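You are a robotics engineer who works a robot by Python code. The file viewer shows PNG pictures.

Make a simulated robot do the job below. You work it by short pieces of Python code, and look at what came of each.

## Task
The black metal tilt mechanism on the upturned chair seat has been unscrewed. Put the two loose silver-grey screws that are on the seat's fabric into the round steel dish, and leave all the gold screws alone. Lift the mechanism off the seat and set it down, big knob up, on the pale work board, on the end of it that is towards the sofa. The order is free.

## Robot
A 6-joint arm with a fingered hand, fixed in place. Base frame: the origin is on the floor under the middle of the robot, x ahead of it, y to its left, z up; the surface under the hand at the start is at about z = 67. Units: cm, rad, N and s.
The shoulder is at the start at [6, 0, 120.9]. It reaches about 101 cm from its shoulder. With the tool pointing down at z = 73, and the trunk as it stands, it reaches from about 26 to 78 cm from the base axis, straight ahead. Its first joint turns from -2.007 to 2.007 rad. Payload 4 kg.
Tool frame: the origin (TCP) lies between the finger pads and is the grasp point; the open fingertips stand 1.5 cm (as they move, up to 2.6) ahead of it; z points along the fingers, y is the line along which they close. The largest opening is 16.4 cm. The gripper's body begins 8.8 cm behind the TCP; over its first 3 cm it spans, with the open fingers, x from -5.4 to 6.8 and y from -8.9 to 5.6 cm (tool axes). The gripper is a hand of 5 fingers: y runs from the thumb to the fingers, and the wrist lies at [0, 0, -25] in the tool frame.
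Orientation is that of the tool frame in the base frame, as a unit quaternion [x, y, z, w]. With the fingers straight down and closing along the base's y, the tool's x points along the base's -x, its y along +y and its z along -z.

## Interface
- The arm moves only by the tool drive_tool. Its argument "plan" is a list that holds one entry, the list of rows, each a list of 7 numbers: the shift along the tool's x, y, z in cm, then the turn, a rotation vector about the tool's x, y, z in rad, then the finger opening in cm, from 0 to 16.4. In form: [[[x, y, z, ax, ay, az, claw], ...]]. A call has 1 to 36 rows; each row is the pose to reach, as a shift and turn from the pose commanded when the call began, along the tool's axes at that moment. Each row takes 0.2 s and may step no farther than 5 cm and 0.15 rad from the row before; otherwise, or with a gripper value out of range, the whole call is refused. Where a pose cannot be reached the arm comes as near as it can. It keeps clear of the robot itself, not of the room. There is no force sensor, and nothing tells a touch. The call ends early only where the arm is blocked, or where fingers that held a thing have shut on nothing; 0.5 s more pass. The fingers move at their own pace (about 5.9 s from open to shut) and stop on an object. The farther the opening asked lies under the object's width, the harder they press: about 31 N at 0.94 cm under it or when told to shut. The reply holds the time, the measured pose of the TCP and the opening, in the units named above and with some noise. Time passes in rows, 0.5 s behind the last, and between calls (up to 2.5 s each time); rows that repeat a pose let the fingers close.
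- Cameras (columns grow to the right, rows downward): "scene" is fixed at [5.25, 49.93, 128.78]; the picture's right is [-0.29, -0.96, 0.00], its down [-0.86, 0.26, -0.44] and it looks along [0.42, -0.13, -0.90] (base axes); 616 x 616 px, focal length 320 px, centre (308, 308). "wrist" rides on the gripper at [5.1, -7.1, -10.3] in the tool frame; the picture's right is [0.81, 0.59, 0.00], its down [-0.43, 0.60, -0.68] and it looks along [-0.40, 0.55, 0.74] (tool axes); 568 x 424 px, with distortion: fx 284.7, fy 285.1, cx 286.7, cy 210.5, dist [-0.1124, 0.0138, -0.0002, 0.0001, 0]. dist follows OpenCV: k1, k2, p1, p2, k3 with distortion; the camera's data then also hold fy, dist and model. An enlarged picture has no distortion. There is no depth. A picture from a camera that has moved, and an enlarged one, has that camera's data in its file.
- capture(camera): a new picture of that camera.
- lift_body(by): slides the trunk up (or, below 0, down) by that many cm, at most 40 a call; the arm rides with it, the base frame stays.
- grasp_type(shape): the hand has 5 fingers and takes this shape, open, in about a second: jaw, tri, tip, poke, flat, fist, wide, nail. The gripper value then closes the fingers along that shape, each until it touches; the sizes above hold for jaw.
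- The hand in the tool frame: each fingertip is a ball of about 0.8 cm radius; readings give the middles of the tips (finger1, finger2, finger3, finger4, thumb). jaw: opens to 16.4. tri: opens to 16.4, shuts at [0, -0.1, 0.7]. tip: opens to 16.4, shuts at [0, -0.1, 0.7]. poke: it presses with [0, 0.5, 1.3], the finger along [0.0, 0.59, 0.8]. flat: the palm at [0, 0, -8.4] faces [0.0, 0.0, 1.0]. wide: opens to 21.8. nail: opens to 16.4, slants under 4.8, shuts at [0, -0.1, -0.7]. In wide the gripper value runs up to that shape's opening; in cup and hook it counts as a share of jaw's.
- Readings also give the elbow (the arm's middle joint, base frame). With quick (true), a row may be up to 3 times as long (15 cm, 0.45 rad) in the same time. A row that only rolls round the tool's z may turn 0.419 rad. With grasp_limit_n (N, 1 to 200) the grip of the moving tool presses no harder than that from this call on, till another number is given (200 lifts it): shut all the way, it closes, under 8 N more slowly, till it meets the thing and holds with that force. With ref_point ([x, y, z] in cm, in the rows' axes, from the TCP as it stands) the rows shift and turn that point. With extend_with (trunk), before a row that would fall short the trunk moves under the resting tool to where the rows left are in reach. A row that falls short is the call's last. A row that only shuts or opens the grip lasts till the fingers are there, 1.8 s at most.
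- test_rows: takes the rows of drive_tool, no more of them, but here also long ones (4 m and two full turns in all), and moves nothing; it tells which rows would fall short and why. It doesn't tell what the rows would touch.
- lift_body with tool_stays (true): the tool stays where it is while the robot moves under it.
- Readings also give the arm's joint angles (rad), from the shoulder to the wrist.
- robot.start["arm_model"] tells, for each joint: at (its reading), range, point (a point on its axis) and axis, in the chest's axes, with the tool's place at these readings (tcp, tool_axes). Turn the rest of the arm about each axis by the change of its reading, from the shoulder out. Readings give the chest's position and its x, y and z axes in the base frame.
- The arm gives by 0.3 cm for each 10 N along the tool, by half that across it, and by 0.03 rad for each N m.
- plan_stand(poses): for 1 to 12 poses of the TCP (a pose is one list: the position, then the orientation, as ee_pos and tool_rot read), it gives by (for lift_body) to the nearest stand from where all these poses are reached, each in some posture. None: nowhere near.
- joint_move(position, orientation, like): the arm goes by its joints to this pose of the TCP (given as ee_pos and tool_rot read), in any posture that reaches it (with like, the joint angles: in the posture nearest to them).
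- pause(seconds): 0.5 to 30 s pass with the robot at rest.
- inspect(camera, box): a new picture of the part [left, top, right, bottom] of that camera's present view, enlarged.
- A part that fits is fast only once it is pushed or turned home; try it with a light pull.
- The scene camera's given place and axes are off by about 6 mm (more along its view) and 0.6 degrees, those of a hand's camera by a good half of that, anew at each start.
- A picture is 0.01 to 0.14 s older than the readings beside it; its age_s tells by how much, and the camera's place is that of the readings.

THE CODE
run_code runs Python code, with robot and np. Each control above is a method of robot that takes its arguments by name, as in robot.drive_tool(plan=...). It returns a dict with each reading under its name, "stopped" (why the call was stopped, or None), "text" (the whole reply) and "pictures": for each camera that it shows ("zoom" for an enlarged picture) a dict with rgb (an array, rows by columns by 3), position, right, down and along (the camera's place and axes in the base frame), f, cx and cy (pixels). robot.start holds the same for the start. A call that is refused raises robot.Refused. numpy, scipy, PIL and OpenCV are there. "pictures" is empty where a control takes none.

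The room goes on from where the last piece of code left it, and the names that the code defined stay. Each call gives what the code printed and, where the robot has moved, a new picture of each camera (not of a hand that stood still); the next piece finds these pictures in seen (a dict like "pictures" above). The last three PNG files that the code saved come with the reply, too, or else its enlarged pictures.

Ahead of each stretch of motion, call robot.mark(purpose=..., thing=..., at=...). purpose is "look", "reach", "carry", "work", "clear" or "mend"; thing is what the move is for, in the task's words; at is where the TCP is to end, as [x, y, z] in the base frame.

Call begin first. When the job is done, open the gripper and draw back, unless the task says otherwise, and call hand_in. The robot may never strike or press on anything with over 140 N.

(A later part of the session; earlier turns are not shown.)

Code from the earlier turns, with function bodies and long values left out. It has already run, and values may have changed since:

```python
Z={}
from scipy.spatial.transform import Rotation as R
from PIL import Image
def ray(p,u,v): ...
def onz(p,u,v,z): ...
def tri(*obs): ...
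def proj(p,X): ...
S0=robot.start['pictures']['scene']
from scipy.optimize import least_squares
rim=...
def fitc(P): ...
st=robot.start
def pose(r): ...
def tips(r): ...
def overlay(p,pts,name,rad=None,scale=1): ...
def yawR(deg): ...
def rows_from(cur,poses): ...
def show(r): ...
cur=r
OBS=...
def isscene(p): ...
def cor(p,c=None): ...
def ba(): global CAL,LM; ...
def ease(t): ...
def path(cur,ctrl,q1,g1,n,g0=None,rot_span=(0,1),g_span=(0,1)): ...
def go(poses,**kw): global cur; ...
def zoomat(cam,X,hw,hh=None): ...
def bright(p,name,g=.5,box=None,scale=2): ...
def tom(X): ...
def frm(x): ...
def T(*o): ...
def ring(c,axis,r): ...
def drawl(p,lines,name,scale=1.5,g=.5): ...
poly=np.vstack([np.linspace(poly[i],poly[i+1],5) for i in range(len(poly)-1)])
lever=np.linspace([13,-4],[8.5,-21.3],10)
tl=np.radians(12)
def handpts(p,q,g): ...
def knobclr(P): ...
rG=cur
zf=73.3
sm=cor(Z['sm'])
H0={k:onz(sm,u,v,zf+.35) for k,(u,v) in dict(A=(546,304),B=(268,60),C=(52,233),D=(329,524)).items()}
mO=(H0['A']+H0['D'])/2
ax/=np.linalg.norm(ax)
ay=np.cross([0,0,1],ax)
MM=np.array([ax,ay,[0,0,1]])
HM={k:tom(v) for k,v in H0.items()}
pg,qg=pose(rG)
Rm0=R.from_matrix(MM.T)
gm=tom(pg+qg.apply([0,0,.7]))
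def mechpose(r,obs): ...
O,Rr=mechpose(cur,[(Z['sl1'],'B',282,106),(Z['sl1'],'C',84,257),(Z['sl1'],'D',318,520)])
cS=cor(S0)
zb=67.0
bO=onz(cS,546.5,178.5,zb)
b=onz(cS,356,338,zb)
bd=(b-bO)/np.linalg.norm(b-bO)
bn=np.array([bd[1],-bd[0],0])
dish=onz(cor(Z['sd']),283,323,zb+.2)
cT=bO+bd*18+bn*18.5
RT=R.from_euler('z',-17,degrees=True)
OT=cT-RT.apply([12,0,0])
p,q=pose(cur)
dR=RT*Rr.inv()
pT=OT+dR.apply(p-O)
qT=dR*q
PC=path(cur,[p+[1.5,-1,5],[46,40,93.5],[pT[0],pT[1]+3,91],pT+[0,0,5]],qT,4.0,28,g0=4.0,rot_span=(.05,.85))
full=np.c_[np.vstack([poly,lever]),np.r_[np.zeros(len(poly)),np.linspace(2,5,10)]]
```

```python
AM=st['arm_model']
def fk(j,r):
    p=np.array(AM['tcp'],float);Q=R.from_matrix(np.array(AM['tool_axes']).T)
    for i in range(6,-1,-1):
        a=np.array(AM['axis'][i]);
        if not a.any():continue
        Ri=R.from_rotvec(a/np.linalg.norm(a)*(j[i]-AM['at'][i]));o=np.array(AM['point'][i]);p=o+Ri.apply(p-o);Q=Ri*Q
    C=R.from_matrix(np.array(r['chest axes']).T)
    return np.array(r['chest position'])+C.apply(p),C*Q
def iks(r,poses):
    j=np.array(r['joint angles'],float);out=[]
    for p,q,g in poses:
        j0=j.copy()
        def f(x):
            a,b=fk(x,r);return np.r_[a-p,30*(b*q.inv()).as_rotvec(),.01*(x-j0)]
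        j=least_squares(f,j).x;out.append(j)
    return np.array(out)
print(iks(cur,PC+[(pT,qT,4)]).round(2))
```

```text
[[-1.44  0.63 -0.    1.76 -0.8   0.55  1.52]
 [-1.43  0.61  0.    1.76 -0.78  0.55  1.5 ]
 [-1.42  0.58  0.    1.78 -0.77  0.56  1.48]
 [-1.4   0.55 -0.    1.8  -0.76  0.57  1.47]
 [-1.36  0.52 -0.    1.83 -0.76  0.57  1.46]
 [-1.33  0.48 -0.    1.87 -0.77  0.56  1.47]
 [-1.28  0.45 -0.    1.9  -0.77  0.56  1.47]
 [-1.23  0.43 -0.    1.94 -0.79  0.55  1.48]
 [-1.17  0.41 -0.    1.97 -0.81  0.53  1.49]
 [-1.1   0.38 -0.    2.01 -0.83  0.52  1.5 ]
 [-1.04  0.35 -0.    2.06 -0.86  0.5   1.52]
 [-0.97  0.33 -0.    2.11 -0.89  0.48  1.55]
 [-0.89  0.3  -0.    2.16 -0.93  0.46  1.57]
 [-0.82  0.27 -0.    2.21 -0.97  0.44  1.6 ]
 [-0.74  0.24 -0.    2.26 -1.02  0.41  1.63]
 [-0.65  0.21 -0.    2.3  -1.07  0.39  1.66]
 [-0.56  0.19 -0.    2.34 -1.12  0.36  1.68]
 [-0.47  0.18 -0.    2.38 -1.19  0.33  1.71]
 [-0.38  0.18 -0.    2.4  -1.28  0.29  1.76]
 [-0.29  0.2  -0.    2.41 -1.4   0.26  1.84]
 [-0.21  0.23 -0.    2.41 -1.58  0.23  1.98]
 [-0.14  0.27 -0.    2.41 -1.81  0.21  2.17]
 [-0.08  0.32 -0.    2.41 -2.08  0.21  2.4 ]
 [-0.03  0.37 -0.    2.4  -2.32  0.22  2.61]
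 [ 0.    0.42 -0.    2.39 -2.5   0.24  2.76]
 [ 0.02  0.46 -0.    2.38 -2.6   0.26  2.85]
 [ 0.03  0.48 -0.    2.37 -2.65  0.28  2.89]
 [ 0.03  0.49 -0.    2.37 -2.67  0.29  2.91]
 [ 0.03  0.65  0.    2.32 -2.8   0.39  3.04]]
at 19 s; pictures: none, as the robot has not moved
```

```python
def bestplace(th):
    Rm=R.from_euler('z',th,degrees=True).as_matrix()[:2,:2];best=None
    for s in np.arange(8,28,.25):
        for t in np.arange(8,30,.25):
            c=(bO+bd*s+bn*t)[:2];P=c+(poly*[1.01,1.03]-[12,0])@Rm.T;Lv=c+(lever-[12,0])@Rm.T
            m=min(((P-bO[:2])@bd[:2]).min(),((P-bO[:2])@bn[:2]).min(),43-((P-bO[:2])@bn[:2]).max(),np.linalg.norm(P-dish[:2],axis=1).min()-7.6)
            if best is None or m>best[0]:best=(round(m,2),s,t,c.round(1),round(min(((Lv-bO[:2])@bd[:2]).min(),((Lv-bO[:2])@bn[:2]).min()),1))
    return best
def carry(th,s,t,via=[46,40,93.5],span=(.05,.85)):
    cT=bO+bd*s+bn*t;RT=R.from_euler('z',th,degrees=True);OT=cT-RT.apply([12,0,0])
    p,q=pose(cur);dR=RT*Rr.inv();pT=OT+dR.apply(p-O);qT=dR*q
    return path(cur,[p+[1.5,-1,5],via,[pT[0],pT[1]+3,91],pT+[0,0,5]],qT,4.0,28,g0=4.0,rot_span=span),pT,qT,OT,RT
for th in (-50,-40,-33,-27,-22,0,10,20,24):
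    b=bestplace(th);PC,pT,qT,OT,RT=carry(th,b[1],b[2],via=[46,40,93.5] if th<-5 else [50,36,93.5])
    J=iks(cur,PC+[(pT,qT,4)]);print(th,[np.round(x,1).tolist() for x in b],J[-1].round(2),'min pitch',np.abs(J[:,5]).min().round(2),'max step',np.abs(np.diff(J,axis=0)).max().round(2),'elbow',J[:,3].max().round(2))
```

```text
-50 [2.5, 22.5, 15.0, [57.6, -4.4], -6.4] [-0.33  0.69 -0.    2.21 -1.54  0.5   2.67] min pitch 0.5 max step 0.21 elbow 2.26
-40 [2.4, 20.2, 16.5, [59.8, -5.9], -4.1] [-0.22  0.67 -0.    2.26 -1.89  0.45  2.75] min pitch 0.42 max step 0.25 elbow 2.31
-33 [2.5, 19.0, 17.5, [61.3, -6.6], -2.2] [-0.14  0.67  0.    2.28 -2.16  0.42  2.83] min pitch 0.36 max step 0.26 elbow 2.34
-27 [2.6, 18.8, 18.0, [61.8, -6.7], -0.7] [-0.09  0.66  0.    2.3  -2.39  0.4   2.91] min pitch 0.31 max step 0.24 elbow 2.37
-22 [2.6, 18.5, 18.2, [62.1, -6.8], 0.6] [-0.03  0.65 -0.    2.32 -2.59  0.4   2.98] min pitch 0.26 max step 0.21 elbow 2.4
0 [2.6, 16.2, 20.2, [64.9, -8.1], -1.9] [ 0.23  0.67  0.    2.26 -0.39 -0.35  0.16] min pitch 0.02 max step 1.12 elbow 2.39
10 [2.7, 14.8, 22.2, [67.3, -8.6], -5.1] [ 0.32  0.72 -0.    2.14  2.22  0.33 -2.68] min pitch 0.06 max step 0.8 elbow 2.34
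20 [3.3, 13.5, 25.2, [70.6, -8.6], -7.5] [ 0.37  0.78  0.    1.97  1.67  0.36 -2.32] min pitch 0.1 max step 0.61 elbow 2.28
24 [3.3, 12.8, 25.8, [71.3, -9.1], -8.6] [ 0.39  0.81 -0.    1.9   1.48  0.4  -2.22] min pitch 0.11 max step 0.57 elbow 2.27
at 19 s; pictures: none, as the robot has not moved
```

```python
b=bestplace(-29);PC,pT,qT,OT,RT=carry(-29,b[1],b[2]);print(b,pT)
robot.mark(purpose='carry',thing='black tilt mechanism',at=[float(a) for a in pT])
go(PC)
Z['wc1']=robot.capture(camera='wrist')['pictures']['wrist']
Z['sc1']=robot.inspect(camera='scene',box=[360,80,560,280])['pictures']['zoom']
```

```text
(np.float64(2.63), np.float64(18.75), np.float64(17.75), array([61.6, -6.8]), np.float64(-1.3)) [53.27457275 -2.25494742 75.92097643]
stopped None t 25.3 pos [53.04, -2.28, 81.22] rot [0.827, 0.493, 0.146, 0.229] grip 6.05 
 tips [[3.55, -1.21, 0.58], [2.43, 3.1, 0.73], [-2.1, 2.85, 0.77], [-3.21, -1.04, 0.66], [0.01, -3.78, 0.57]] 
 joints [-0.098, 0.483, 0.0, 2.363, -2.129, 0.337, 2.683] chest [0.34, -0.05, 110.72]
at 25 s; pictures: scene, wrist, 074_zoom.png
```

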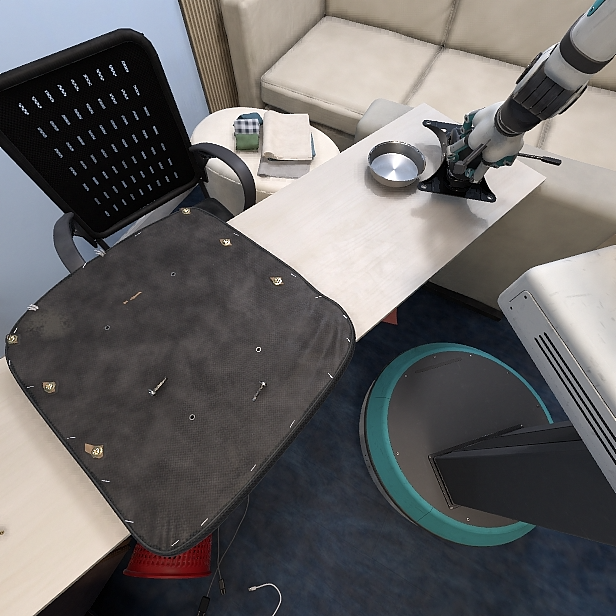

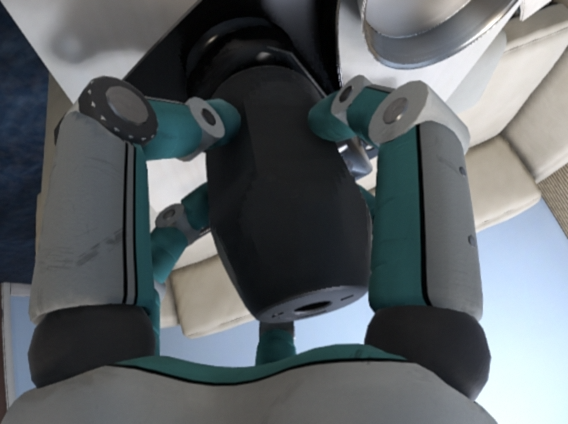

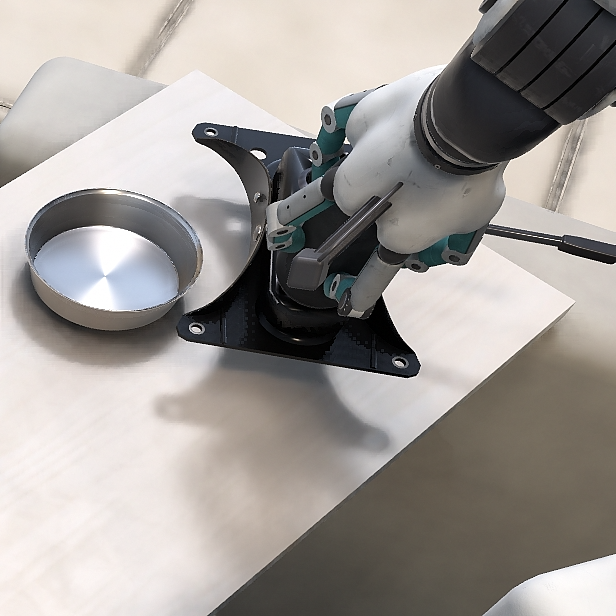

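```python
O,Rr=mechpose(cur,[(Z['sc1'],'A',400,362),(Z['sc1'],'C',210,132),(Z['sc1'],'D',197,329)])
wc=cor(Z['wc1'])
for z in (65,66,67,68):
    a=onz(cS,546.5,178.5,z);b=onz(cS,356,338,z);d=(b-a)/np.linalg.norm(b-a);n=np.array([d[1],-d[0],0])
    print(z,'near',[round(float((onz(wc,u,v,z)-a)@n),2) for u,v in [(1,12),(48,72),(72,104)]],'far scene',round(float((onz(cS,423.5,102.5,z)-a)@n),2),'far',[round(float((onz(wc,u,v,z)-a)@n),2) for u,v in [(497,35),(454,96)]])
def circ(c,r,z): return [np.array([c[0]+r*np.cos(a),c[1]+r*np.sin(a),z]) for a in np.linspace(0,2*np.pi,60)]
rc,_=fitc([onz(cor(Z['sd']),u,v,70.1) for u,v in rim]);print(rc)
L=[circ(rc,rc[2],70.1),list(np.linspace(bO,bO+bd*26,20)),list(np.linspace(bO,bO+bn*43,20)),list(np.linspace(bO+bn*43,bO+bn*43+bd*35,20))]
drawl(wc,L,'a.png',scale=2,g=1.2)
foot=[O+Rr.apply([x*1.01,y*1.03,0]) for x,y in poly]
drawl(cor(Z['sc1']),[foot,[np.r_[f[:2],67] for f in foot]],'b.png',g=1.2)
```

```text
slip [-0.007  0.211 -0.217  0.006  0.039 -0.001] cost 2.8 ypr [-28.3   0.3   1.2] {'A': array([47.1, -7.6, 72.3]), 'B': array([ 68.6, -19.2,  72.1]), 'C': array([76. , -5.5, 72.4]), 'D': array([54.6,  6. , 72.6])}
65 near [-1.87, -1.59, -1.51] far scene 44.48 far [45.79, 46.87]
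66 near [-1.2, -0.94, -0.87] far scene 43.78 far [44.26, 45.28]
67 near [-0.54, -0.28, -0.22] far scene 43.08 far [42.73, 43.7]
68 near [0.13, 0.37, 0.43] far scene 42.39 far [41.2, 42.12]
[67.35  6.93  7.51]
at 25 s; pictures: a.png, b.png
```

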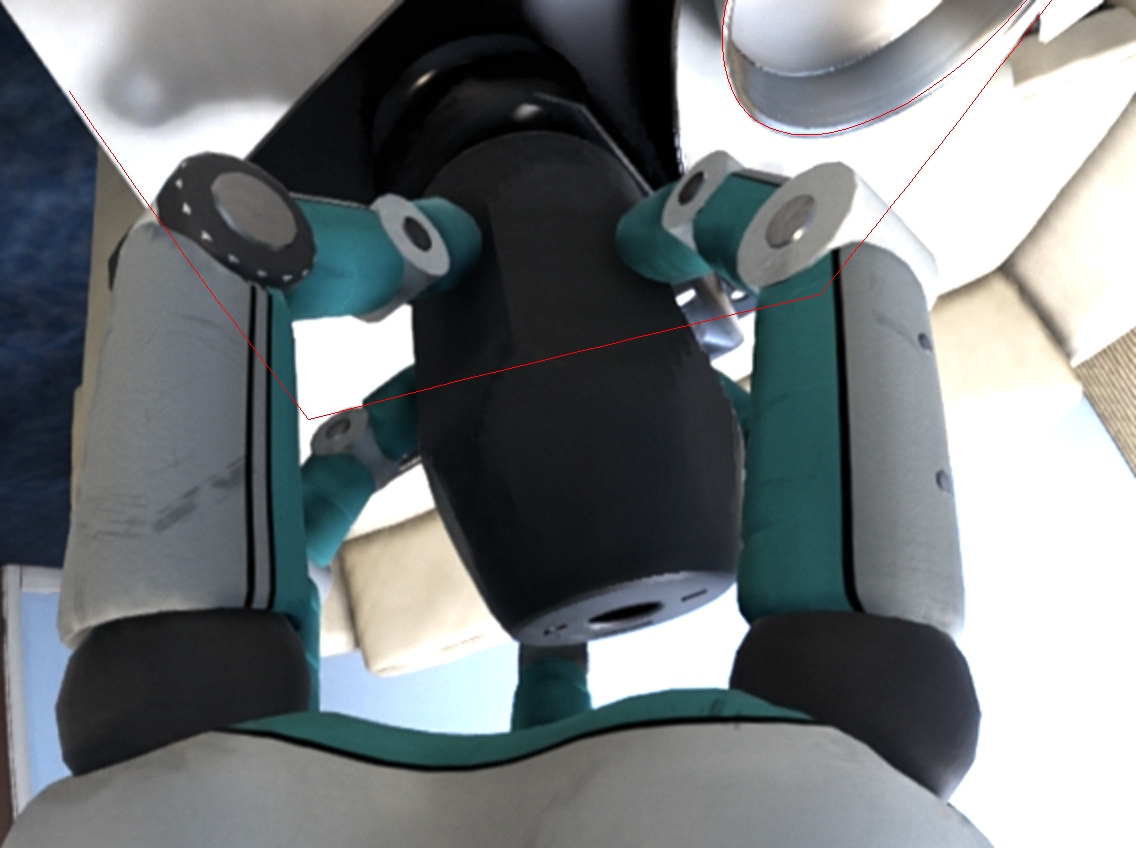

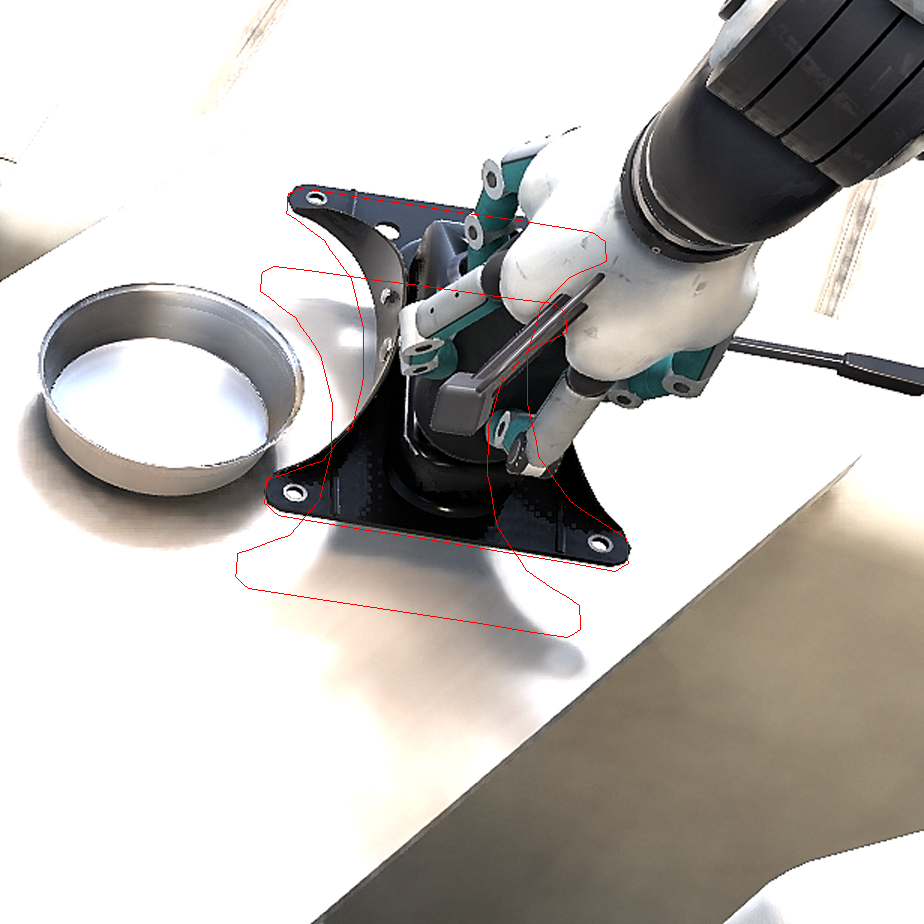

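```python
p,q=pose(cur);RT2=R.from_euler('z',-29,degrees=True);dR=RT2*Rr.inv()
pT2=np.r_[OT[:2],67.0]+dR.apply(p-O);qT2=dR*q;print(pT2)
PL=path(cur,[pT2],qT2,4.0,9,g0=4.0,rot_span=(0,.6))
print(iks(cur,PL)[-1].round(2))
go(PL)
Z['wc2']=robot.capture(camera='wrist')['pictures']['wrist']
Z['sc2']=robot.inspect(camera='scene',box=[390,110,520,240])['pictures']['zoom']
```

```text
[53.32613747 -2.29679653 76.17579825]
[-0.13  0.65 -0.    2.3  -2.26  0.42  2.85]
stopped None t 27.5 pos [53.37, -2.38, 76.15] rot [0.828, 0.488, 0.134, 0.242] grip 6.04 
 tips [[3.55, -1.21, 0.58], [2.43, 3.1, 0.73], [-2.1, 2.88, 0.69], [-3.21, -1.04, 0.66], [0.01, -3.78, 0.57]] 
 joints [-0.12, 0.654, 0.0, 2.302, -2.257, 0.429, 2.848] chest [0.35, -0.04, 110.72]
at 27 s; pictures: scene, wrist, 078_zoom.png
```

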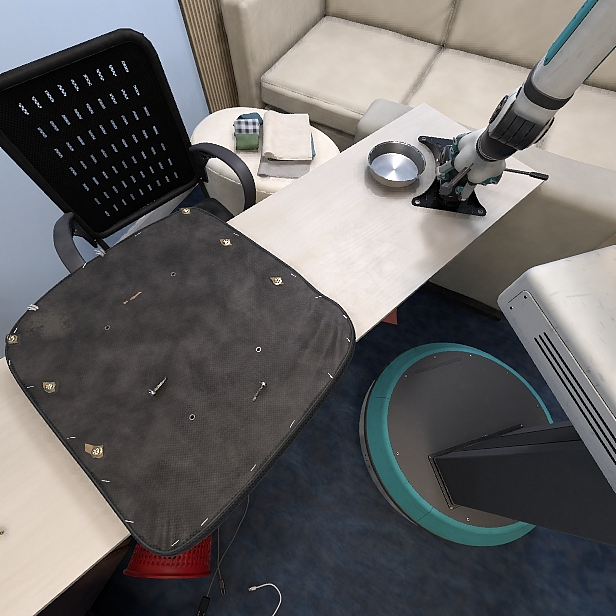

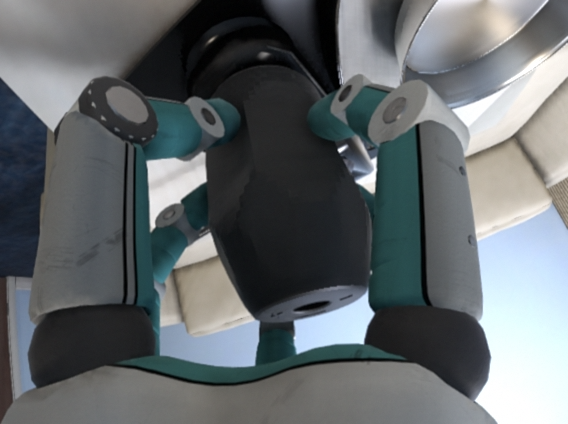

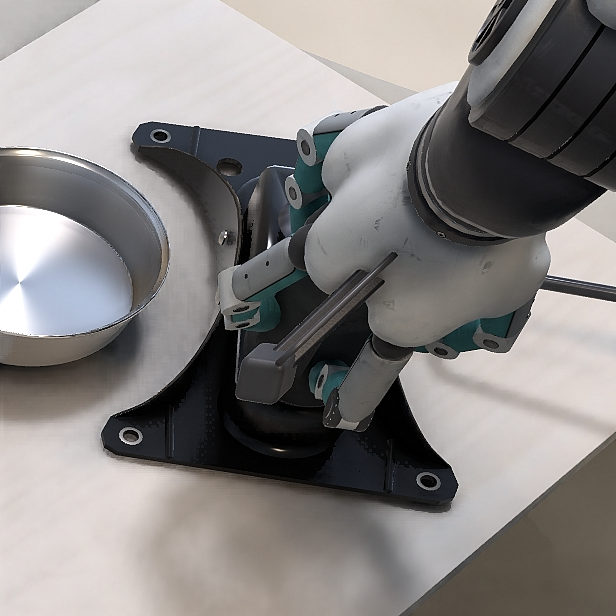

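```python
O,Rr=mechpose(cur,[(Z['sc2'],'A',428,481),(Z['sc2'],'C',160,136),(Z['sc2'],'D',131,436)])
p,q=pose(cur);kt=O+Rr.apply([1.55,0,14.35]);ka=Rr.apply([-np.sin(tl),0,np.cos(tl)])
p1=p-[0,0,.2]
fake=dict(cur);fake['ee_pos']=p1;fake['grip_width']=10.
pE=np.array([49,8,92.])
PR=[(p1,q,4.0),(p1,q,10.0)]+path(fake,[p1+ka*6,p1+ka*15,pE],yawR(-100),14,14,rot_span=(.25,1),g_span=(0,.9))
print([round(float(knobclr(handpts(*a))),1) for a in PR]);print(iks(cur,PR)[::2].round(2))
robot.mark(purpose='clear',thing='black tilt mechanism',at=[float(a) for a in pE])
go(PR)
robot.mark(purpose='reach',thing='first silver-grey screw',at=[18.2,54.6,73.4])
cur=robot.grasp_type(shape='nail');show(cur);print(cur['text'])
Z['sc3']=robot.inspect(camera='scene',box=[360,80,560,280])['pictures']['zoom']
Z['s1c']=robot.inspect(camera='scene',box=[234,365,284,415])['pictures']['zoom']
```

```text
slip [-0.061  0.26  -0.266  0.008  0.036  0.007] cost 4.2 ypr [-28.9  -0.5  -0.4] {'A': array([47.3, -7.9, 67.3]), 'B': array([ 68.7, -19.6,  67.5]), 'C': array([76.3, -6.1, 67.4]), 'D': array([54.9,  5.7, 67.2])}
[-0.9, 1.0, 1.1, 1.3, 1.4, 1.6, 1.8, 2.2, 4.1, 6.6, 8.0, 8.6, 8.9, 9.0, 9.0, 9.0]
[[-0.13  0.66  0.    2.3  -2.24  0.43  2.84]
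 [-0.13  0.65  0.    2.3  -2.22  0.43  2.83]
 [-0.14  0.57  0.    2.34 -2.14  0.41  2.74]
 [-0.14  0.44  0.    2.37 -1.88  0.34  2.45]
 [-0.11  0.28  0.    2.36 -1.02  0.27  1.49]
 [-0.13  0.21  0.    2.29 -0.34  0.44  0.75]
 [-0.17  0.22  0.    2.2  -0.11  0.63  0.49]
 [-0.19  0.26  0.    2.13 -0.01  0.74  0.38]]
stopped None t 33.1 pos [48.87, 8.13, 91.76] rot [0.765, 0.644, 0.0, 0.002] grip 13.82 
 tips [[7.42, -2.43, 0.63], [4.58, 6.29, 0.67], [-4.52, 6.27, 0.62], [-7.34, -2.46, 0.67], [0.0, -7.77, 0.71]] 
 joints [-0.187, 0.265, 0.0, 2.126, -0.003, 0.745, 0.361] chest [0.14, 0.1, 110.94]
stopped None t 34.0 pos [48.87, 8.13, 91.76] rot [0.765, 0.644, 0.0, 0.002] grip 16.38 
 tips [[11.06, -3.63, -0.91], [5.29, 7.27, 0.71], [-5.36, 7.38, 0.7], [-10.98, -3.55, -0.71], [-0.01, -9.07, 0.7]] 
 joints [-0.187, 0.265, 0.0, 2.126, -0.003, 0.745, 0.361] chest [0.14, 0.11, 110.94]
time_s: 34.0
ee_pos: [48.87, 8.13, 91.76]
tool_rot: [0.765, 0.644, 0.0, 0.002]
grip_width: 16.38
shape: nail
fingertips: [[11.06, -3.63, -0.91], [5.29, 7.27, 0.71], [-5.36, 7.38, 0.7], [-10.98, -3.55, -0.71], [-0.01, -9.07, 0.7]]
joint angles: [-0.187, 0.265, 0.0, 2.126, -0.003, 0.745, 0.361]
elbow: [18.63, 2.54, 143.64]
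trunk travel left (down, up): [-63.7, 35.3]
chest position: [0.14, 0.11, 110.94]
chest axes: [[1.0, 0.0, -0.0011], [0.0, 1.0, -0.0011], [0.0011, 0.0011, 1.0]]
at 34 s; pictures: scene, wrist, 082_zoom.png, 083_zoom.png
```

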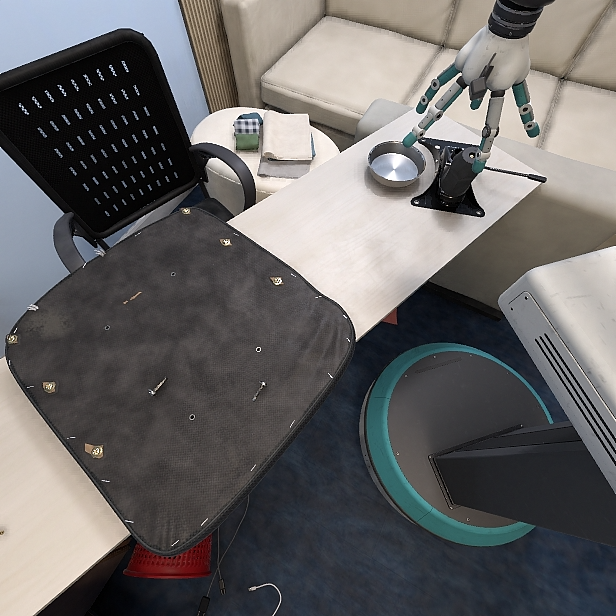

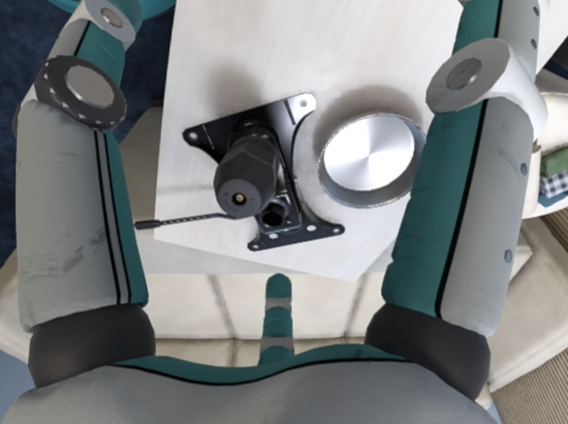

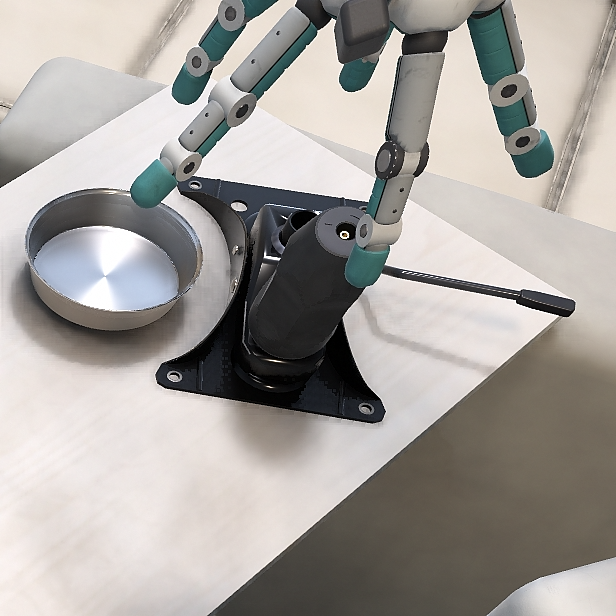

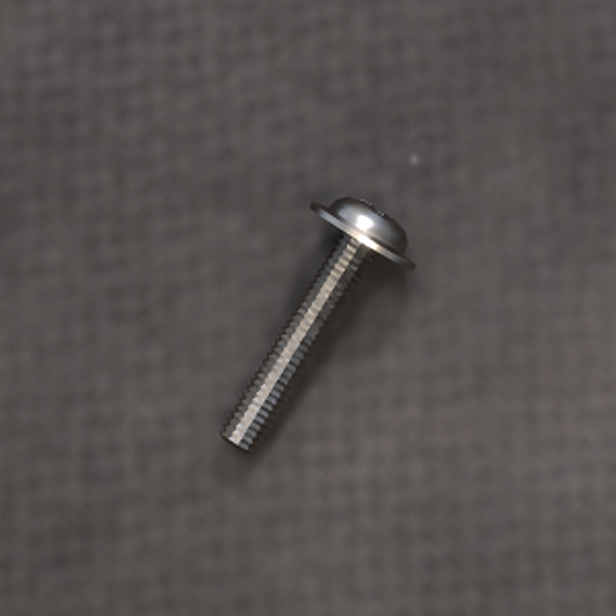

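```python
Z['wd3']=robot.inspect(camera='wrist',box=[170,70,450,280])['pictures']['zoom']
s1h=LM['s1h'].copy();s1t=onz(cor(Z['s1c']),236,441,73.55);u1=(s1t-s1h)/np.linalg.norm(s1t-s1h);g1=s1h+u1*1.3
yaw1=np.degrees(np.arctan2(u1[1],u1[0]))-180;print(g1,yaw1)
go(path(cur,[[42,30,92],[g1[0]+1,g1[1]-1,86],[g1[0],g1[1],77.0]],yawR(yaw1),2.2,28,rot_span=(0,.85),g_span=(0,.93)))
Z['wh1']=zoomat('wrist',g1+[0,0,1.5],80)
overlay(cor(Z['wh1']),[*tips(cur),s1h,s1t],'a.png',.8,scale=2)
Z['sh3']=zoomat('scene',g1+[0,0,2],60)
overlay(cor(Z['sh3']),[*tips(cur),s1h,s1t],'b.png',.8)
```

```text
[18.20631374 54.63349157 73.8615645 ] -47.825768048327234
stopped None t 40.7 pos [18.4, 54.77, 77.51] rot [0.407, 0.913, 0.0, 0.003] grip 2.23 
 tips [[11.27, -3.76, -1.05], [1.04, 1.59, -0.9], [-1.08, 1.49, -0.79], [-11.09, -3.53, -0.98], [0.0, -1.96, -0.78]] 
 joints [-1.347, 0.808, 0.0, 1.681, -0.005, 0.649, 0.618] chest [-0.03, 0.3, 110.81]
at 41 s; pictures: scene, wrist, a.png, b.png
```

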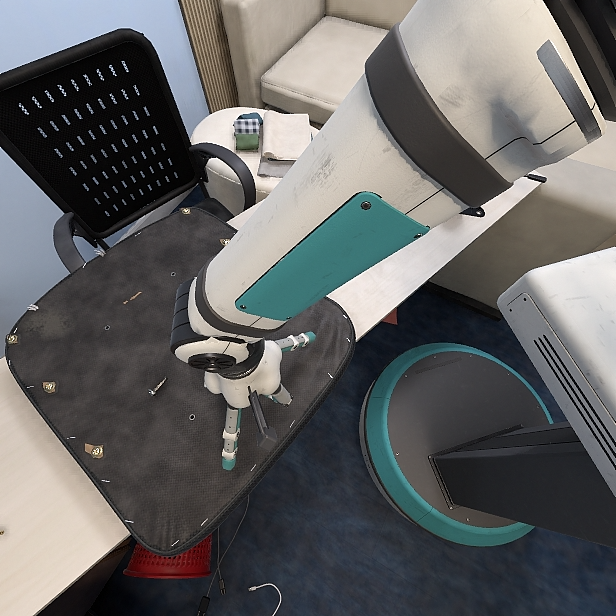

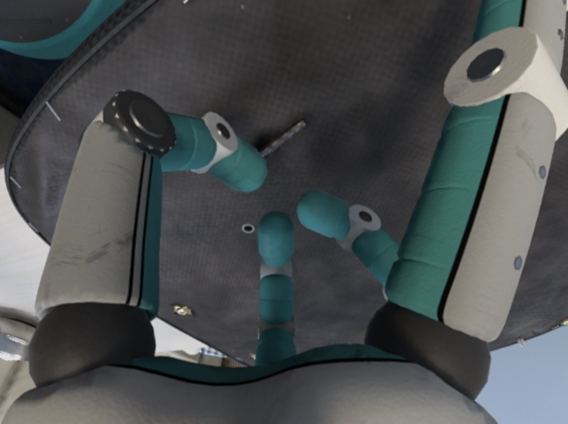

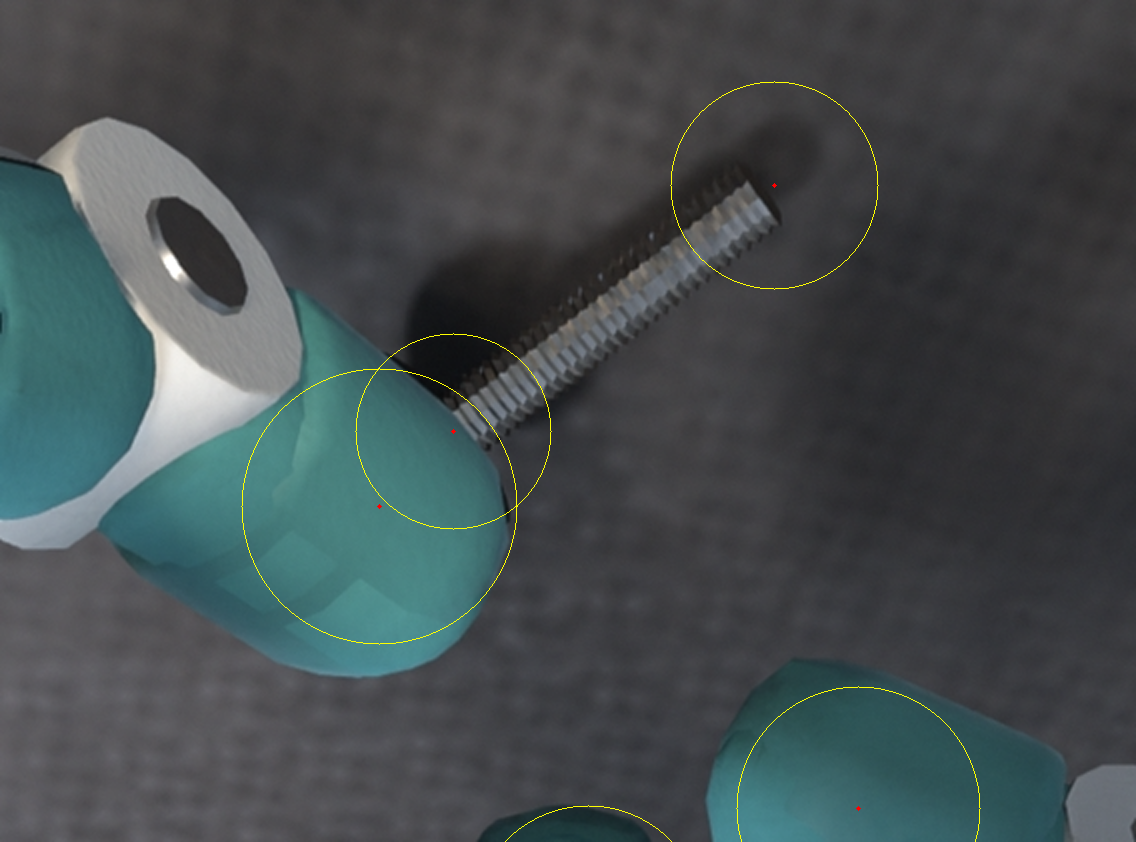

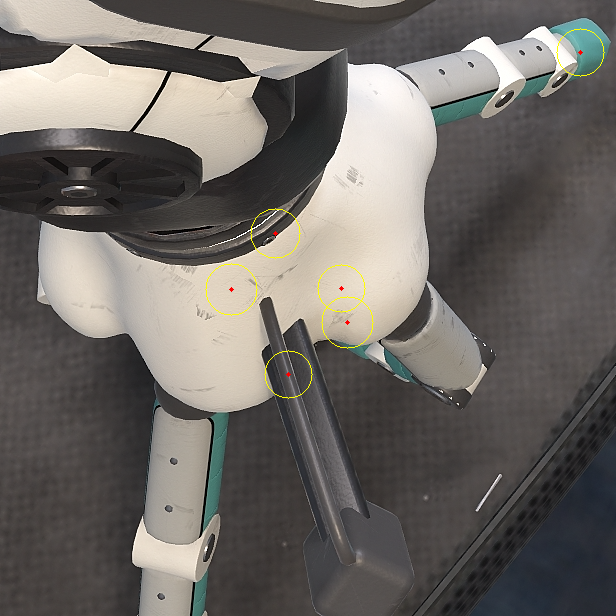

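```python
Z['wi']=robot.inspect(camera='wrist',box=[200,192,296,264])['pictures']['zoom']
Z['wh1f']=robot.capture(camera='wrist')['pictures']['wrist']
def blob(p,u,v,r):
    g=p['rgb'].astype(float).mean(2)[v-r:v+r+1,u-r:u+r+1];w=np.clip(g-(np.median(g)+.35*(g.max()-np.median(g))),0,None)>0
    ys,xs=np.nonzero(w);return u-r+(xs.min()+xs.max())/2+.5,v-r+(ys.min()+ys.max())/2+.5
print(blob(Z['wl1'],121,60,10),blob(Z['wh1f'],247,228,8))
OBS['insA']=[('wl1',*blob(Z['wl1'],121,60,10)),('wh1f',*blob(Z['wh1f'],247,228,8)),('S0',258.7,349.6)]
OBS['s1t']=[('s1c',236,441),('wh1',760/2,195/2)]
OBS['g1'].append(('wh1f',182,311))
ba()
```

```text
(np.float64(122.0), np.float64(60.5)) (np.float64(248.5), np.float64(228.5))
cal [ 0.002  0.093 -0.144 -0.004 -0.001 -0.004  0.366  0.329  0.47  -0.003
  0.003  0.001] cost 15.0
s1 [22.08 45.98 76.84] [0.09 0.1  0.35]
A [25.58 53.22 73.62] [0.09 0.11 0.17]
B [46.01 66.16 73.91] [0.27 0.22 0.29]
C [37.74 79.25 73.86] [0.27 0.36 0.41]
bolt [22.85 60.65 87.36] [0.1  0.16 0.2 ]
tube [31.15 65.82 80.81] [0.13 0.17 0.18]
g1 [38.43 46.41 73.9 ] [0.13 0.07 0.15]
g2 [51.08 54.62 73.65] [0.36 0.16 0.33]
g3 [61.65 61.43 74.1 ] [0.46 0.22 0.34]
plus [22.55 59.49 87.49] [0.09 0.06 0.08]
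g4 [28.99 88.77 73.73] [0.25 0.36 0.26]
s1h [19.07 53.66 74.06] [0.15 0.11 0.29]
s2h [22.97 71.8  74.13] [0.22 0.24 0.31]
s2t [25.09 69.45 73.59] [0.25 0.2  0.31]
insA [25.56 53.12 73.54] [0.18 0.07 0.23]
s1t [16.89 55.89 73.89] [0.27 0.09 0.62]
at 41 s; pictures: 092_zoom.png
```

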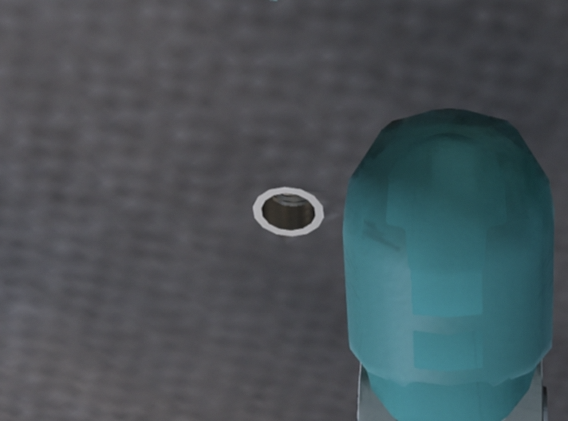

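```python
wh=cor(Z['wh1']);a=onz(wh,760/2,195/2,73.65);b=onz(wh,475/2,418/2,74.13);u1=(a-b)/np.linalg.norm(a-b);g1=a-u1*1.55;print(a,b,g1)
yaw1=np.degrees(np.arctan2(u1[1],u1[0]))-180;print(yaw1)
tgt=np.array([g1[0],g1[1],73.35])+yawR(yaw1).apply([0,.1,0]);print(tgt)
go(path(cur,[[tgt[0],tgt[1],75.3],tgt],yawR(yaw1),1.8,7))
Z['wh2']=zoomat('wrist',g1,80)
overlay(cor(Z['wh2']),[*tips(cur),a,b],'a.png',.8,scale=2)
```

```text
[16.99702412 55.90580055 73.65      ] [18.89161537 53.85605764 74.13      ] [18.03389398 54.78401946 73.91269388]
-47.25258668998541
[18.10732929 54.85189622 73.35      ]
stopped None t 42.6 pos [18.02, 54.91, 73.59] rot [0.398, 0.917, 0.003, -0.003] grip 1.93 
 tips [[11.13, -3.58, -0.91], [0.98, 1.38, -0.84], [-1.05, 1.44, -0.79], [-11.33, -3.73, -1.08], [-0.02, -1.7, -0.84]] 
 joints [-1.351, 0.892, 0.0, 1.656, 0.009, 0.583, 0.595] chest [0.08, 0.3, 110.88]
at 43 s; pictures: scene, wrist, a.png
```

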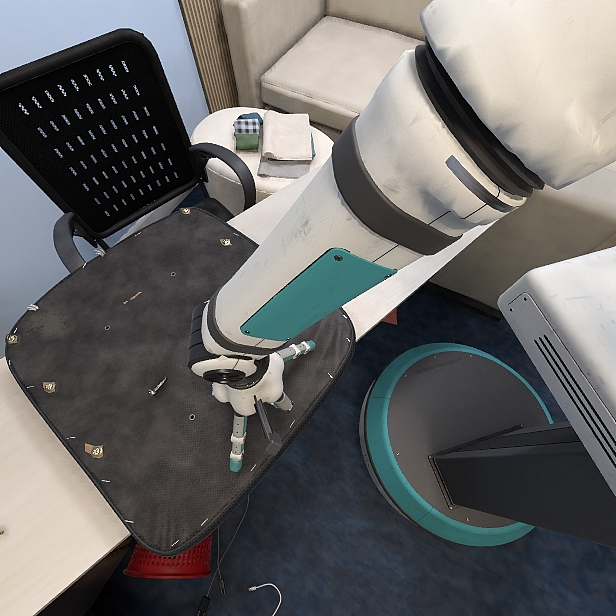

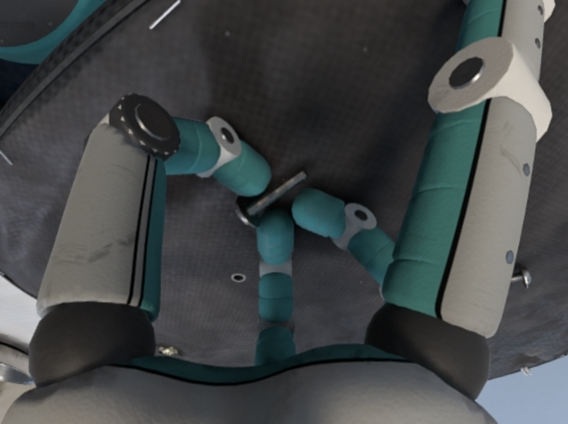

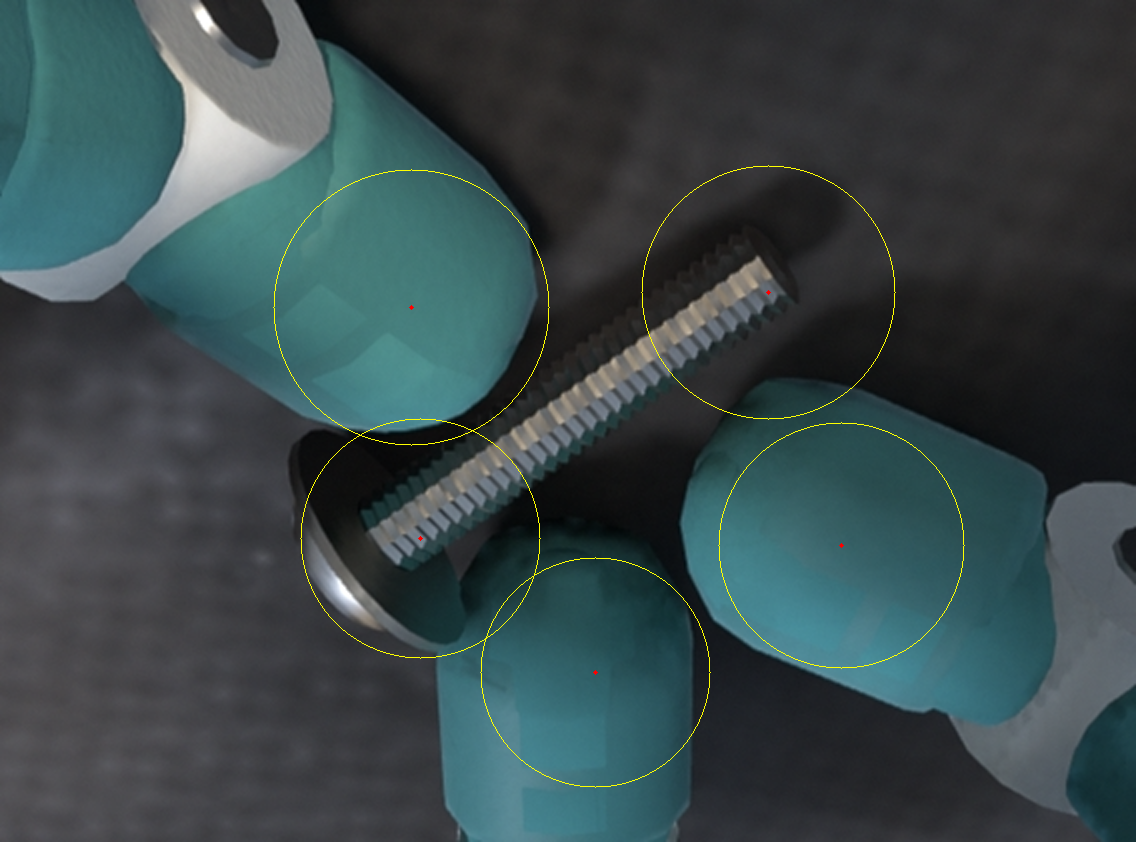

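```python
p,q=pose(cur)
go([(p,q,0.),(p,q,0.)],grasp_limit_n=5)
Z['wh3']=zoomat('wrist',g1,80)
robot.mark(purpose='carry',thing='first silver-grey screw',at=[67.3,7.5,71.0])
go([(p+[0,0,.8*i],q,0.) for i in range(1,6)])
Z['wh4']=robot.inspect(camera='wrist',box=[195,135,355,255])['pictures']['zoom']
```

```text
stopped None t 44.4 pos [18.08, 54.93, 73.51] rot [0.399, 0.917, 0.003, -0.002] grip 0.45 
 tips [[10.71, -3.45, -0.51], [0.63, 0.79, -0.78], [-0.67, 0.6, -0.79], [-10.9, -3.53, -0.72], [0.0, -1.0, -0.77]] 
 joints [-1.353, 0.892, 0.0, 1.653, 0.01, 0.586, 0.592] chest [0.07, 0.31, 110.87]
stopped None t 46.1 pos [18.09, 54.58, 77.33] rot [0.398, 0.917, 0.002, -0.003] grip 0.37 
 tips [[10.17, -3.32, -0.17], [0.57, 0.84, -0.69], [-0.68, 0.61, -0.69], [-9.72, -3.19, 0.13], [0.0, -1.0, -0.77]] 
 joints [-1.351, 0.803, 0.0, 1.693, 0.009, 0.639, 0.595] chest [0.09, 0.35, 110.87]
at 46 s; pictures: scene, wrist, 100_zoom.png, 102_zoom.png
```

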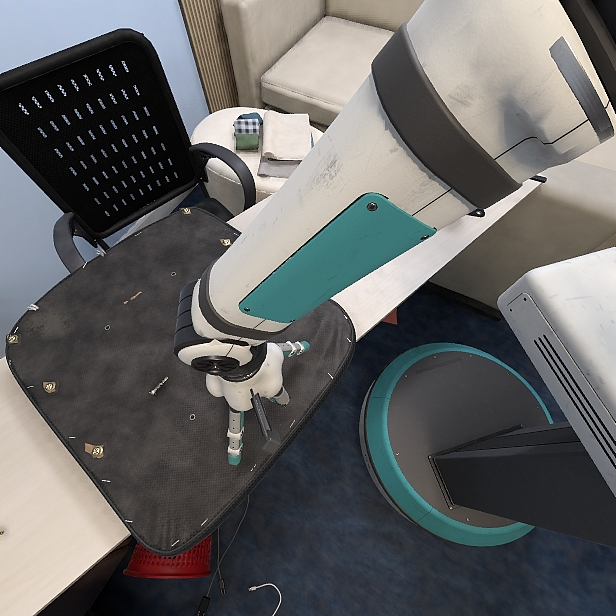

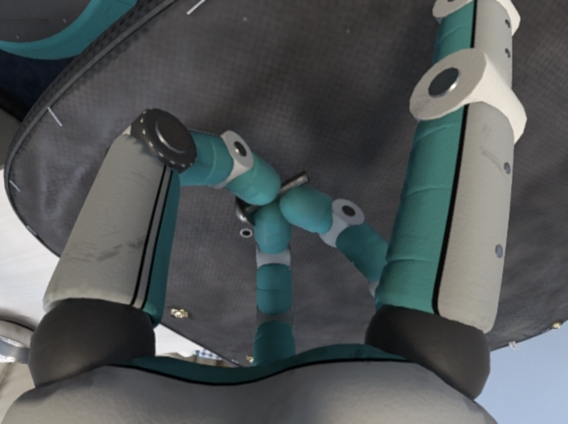

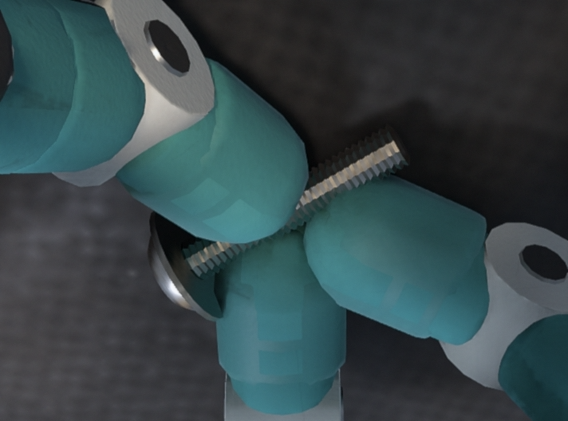

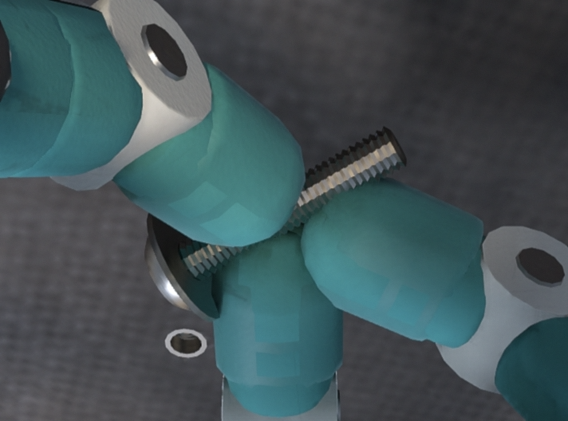

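```python
p,q=pose(cur)
PD=path(cur,[p+[1,-1,7],[50,40,86],[66.5,12,84],[67.35,7.0,74.0]],yawR(-45),0.,22,g0=0.)
def campts(p,q): return p+q.apply([[5.1,-7.1,-10.3],[6.2,-8.6,-11.5],[5.5,-7.6,-9]])
print(min(knobclr(handpts(*a)) for a in PD),min(knobclr(campts(*a[:2])) for a in PD),min(knobclr(a[0]+a[1].apply([[11.2,-3.6,-1],[-11.2,-3.6,-1]])) for a in PD))
go(PD)
Z['wd4']=robot.capture(camera='wrist')['pictures']['wrist']
Z['sd4']=robot.inspect(camera='scene',box=[340,70,500,230])['pictures']['zoom']
drawl(cor(Z['wd4']),[circ(rc,rc[2],70.1)],'a.png',scale=2,g=1.2);Image.fromarray(Z['sd4']['rgb']).save('b.png')
```

```text
7.474488287448184 5.1361572465206935 10.839045579520228
Traceback (most recent call last):
  File "code31", line 6, in <module>
    go(PD)
    ~~^^^^
  File "code11", line 19, in go
    r=robot.drive_tool(plan=[rows_from(cur,poses)],**kw);cur=r;show(r);return r
Refused: row 9 steps farther than a row can; nothing moved
at 46 s; pictures: scene, wrist
```

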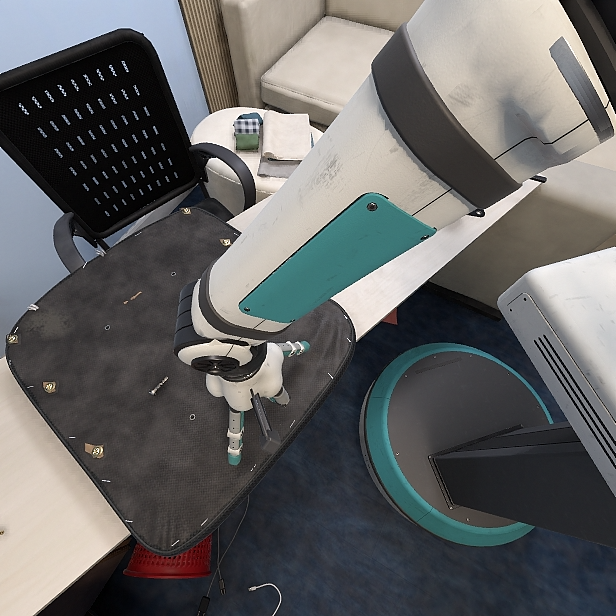

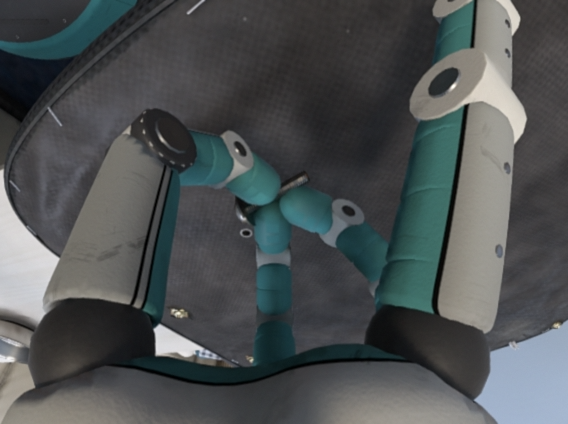

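```python
PD=path(cur,[p+[1,-1,7],[50,40,86],[66.5,12,84],[67.35,7.0,74.0]],yawR(-45),0.,26,g0=0.)
go(PD)
Z['wd4']=robot.capture(camera='wrist')['pictures']['wrist']
Z['sd4']=robot.inspect(camera='scene',box=[340,70,500,230])['pictures']['zoom']
Z['s2c']=robot.inspect(camera='scene',box=[133,361,183,411])['pictures']['zoom']
drawl(cor(Z['wd4']),[circ(rc,rc[2],70.1)],'a.png',scale=2,g=1.2);Image.fromarray(Z['sd4']['rgb']).save('b.png');Image.fromarray(Z['s2c']['rgb']).save('c.png')
```

```text
stopped None t 51.5 pos [67.41, 6.98, 73.57] rot [0.384, 0.923, -0.001, -0.003] grip 0.37 
 tips [[10.18, -3.26, -0.04], [0.57, 0.84, -0.69], [-0.57, 0.67, -0.63], [-9.72, -3.07, 0.18], [0.0, -1.0, -0.77]] 
 joints [-0.112, 1.005, 0.0, 1.41, 0.002, 0.73, -0.672] chest [0.35, 0.24, 110.77]
at 52 s; pictures: scene, wrist, a.png, b.png, c.png
```

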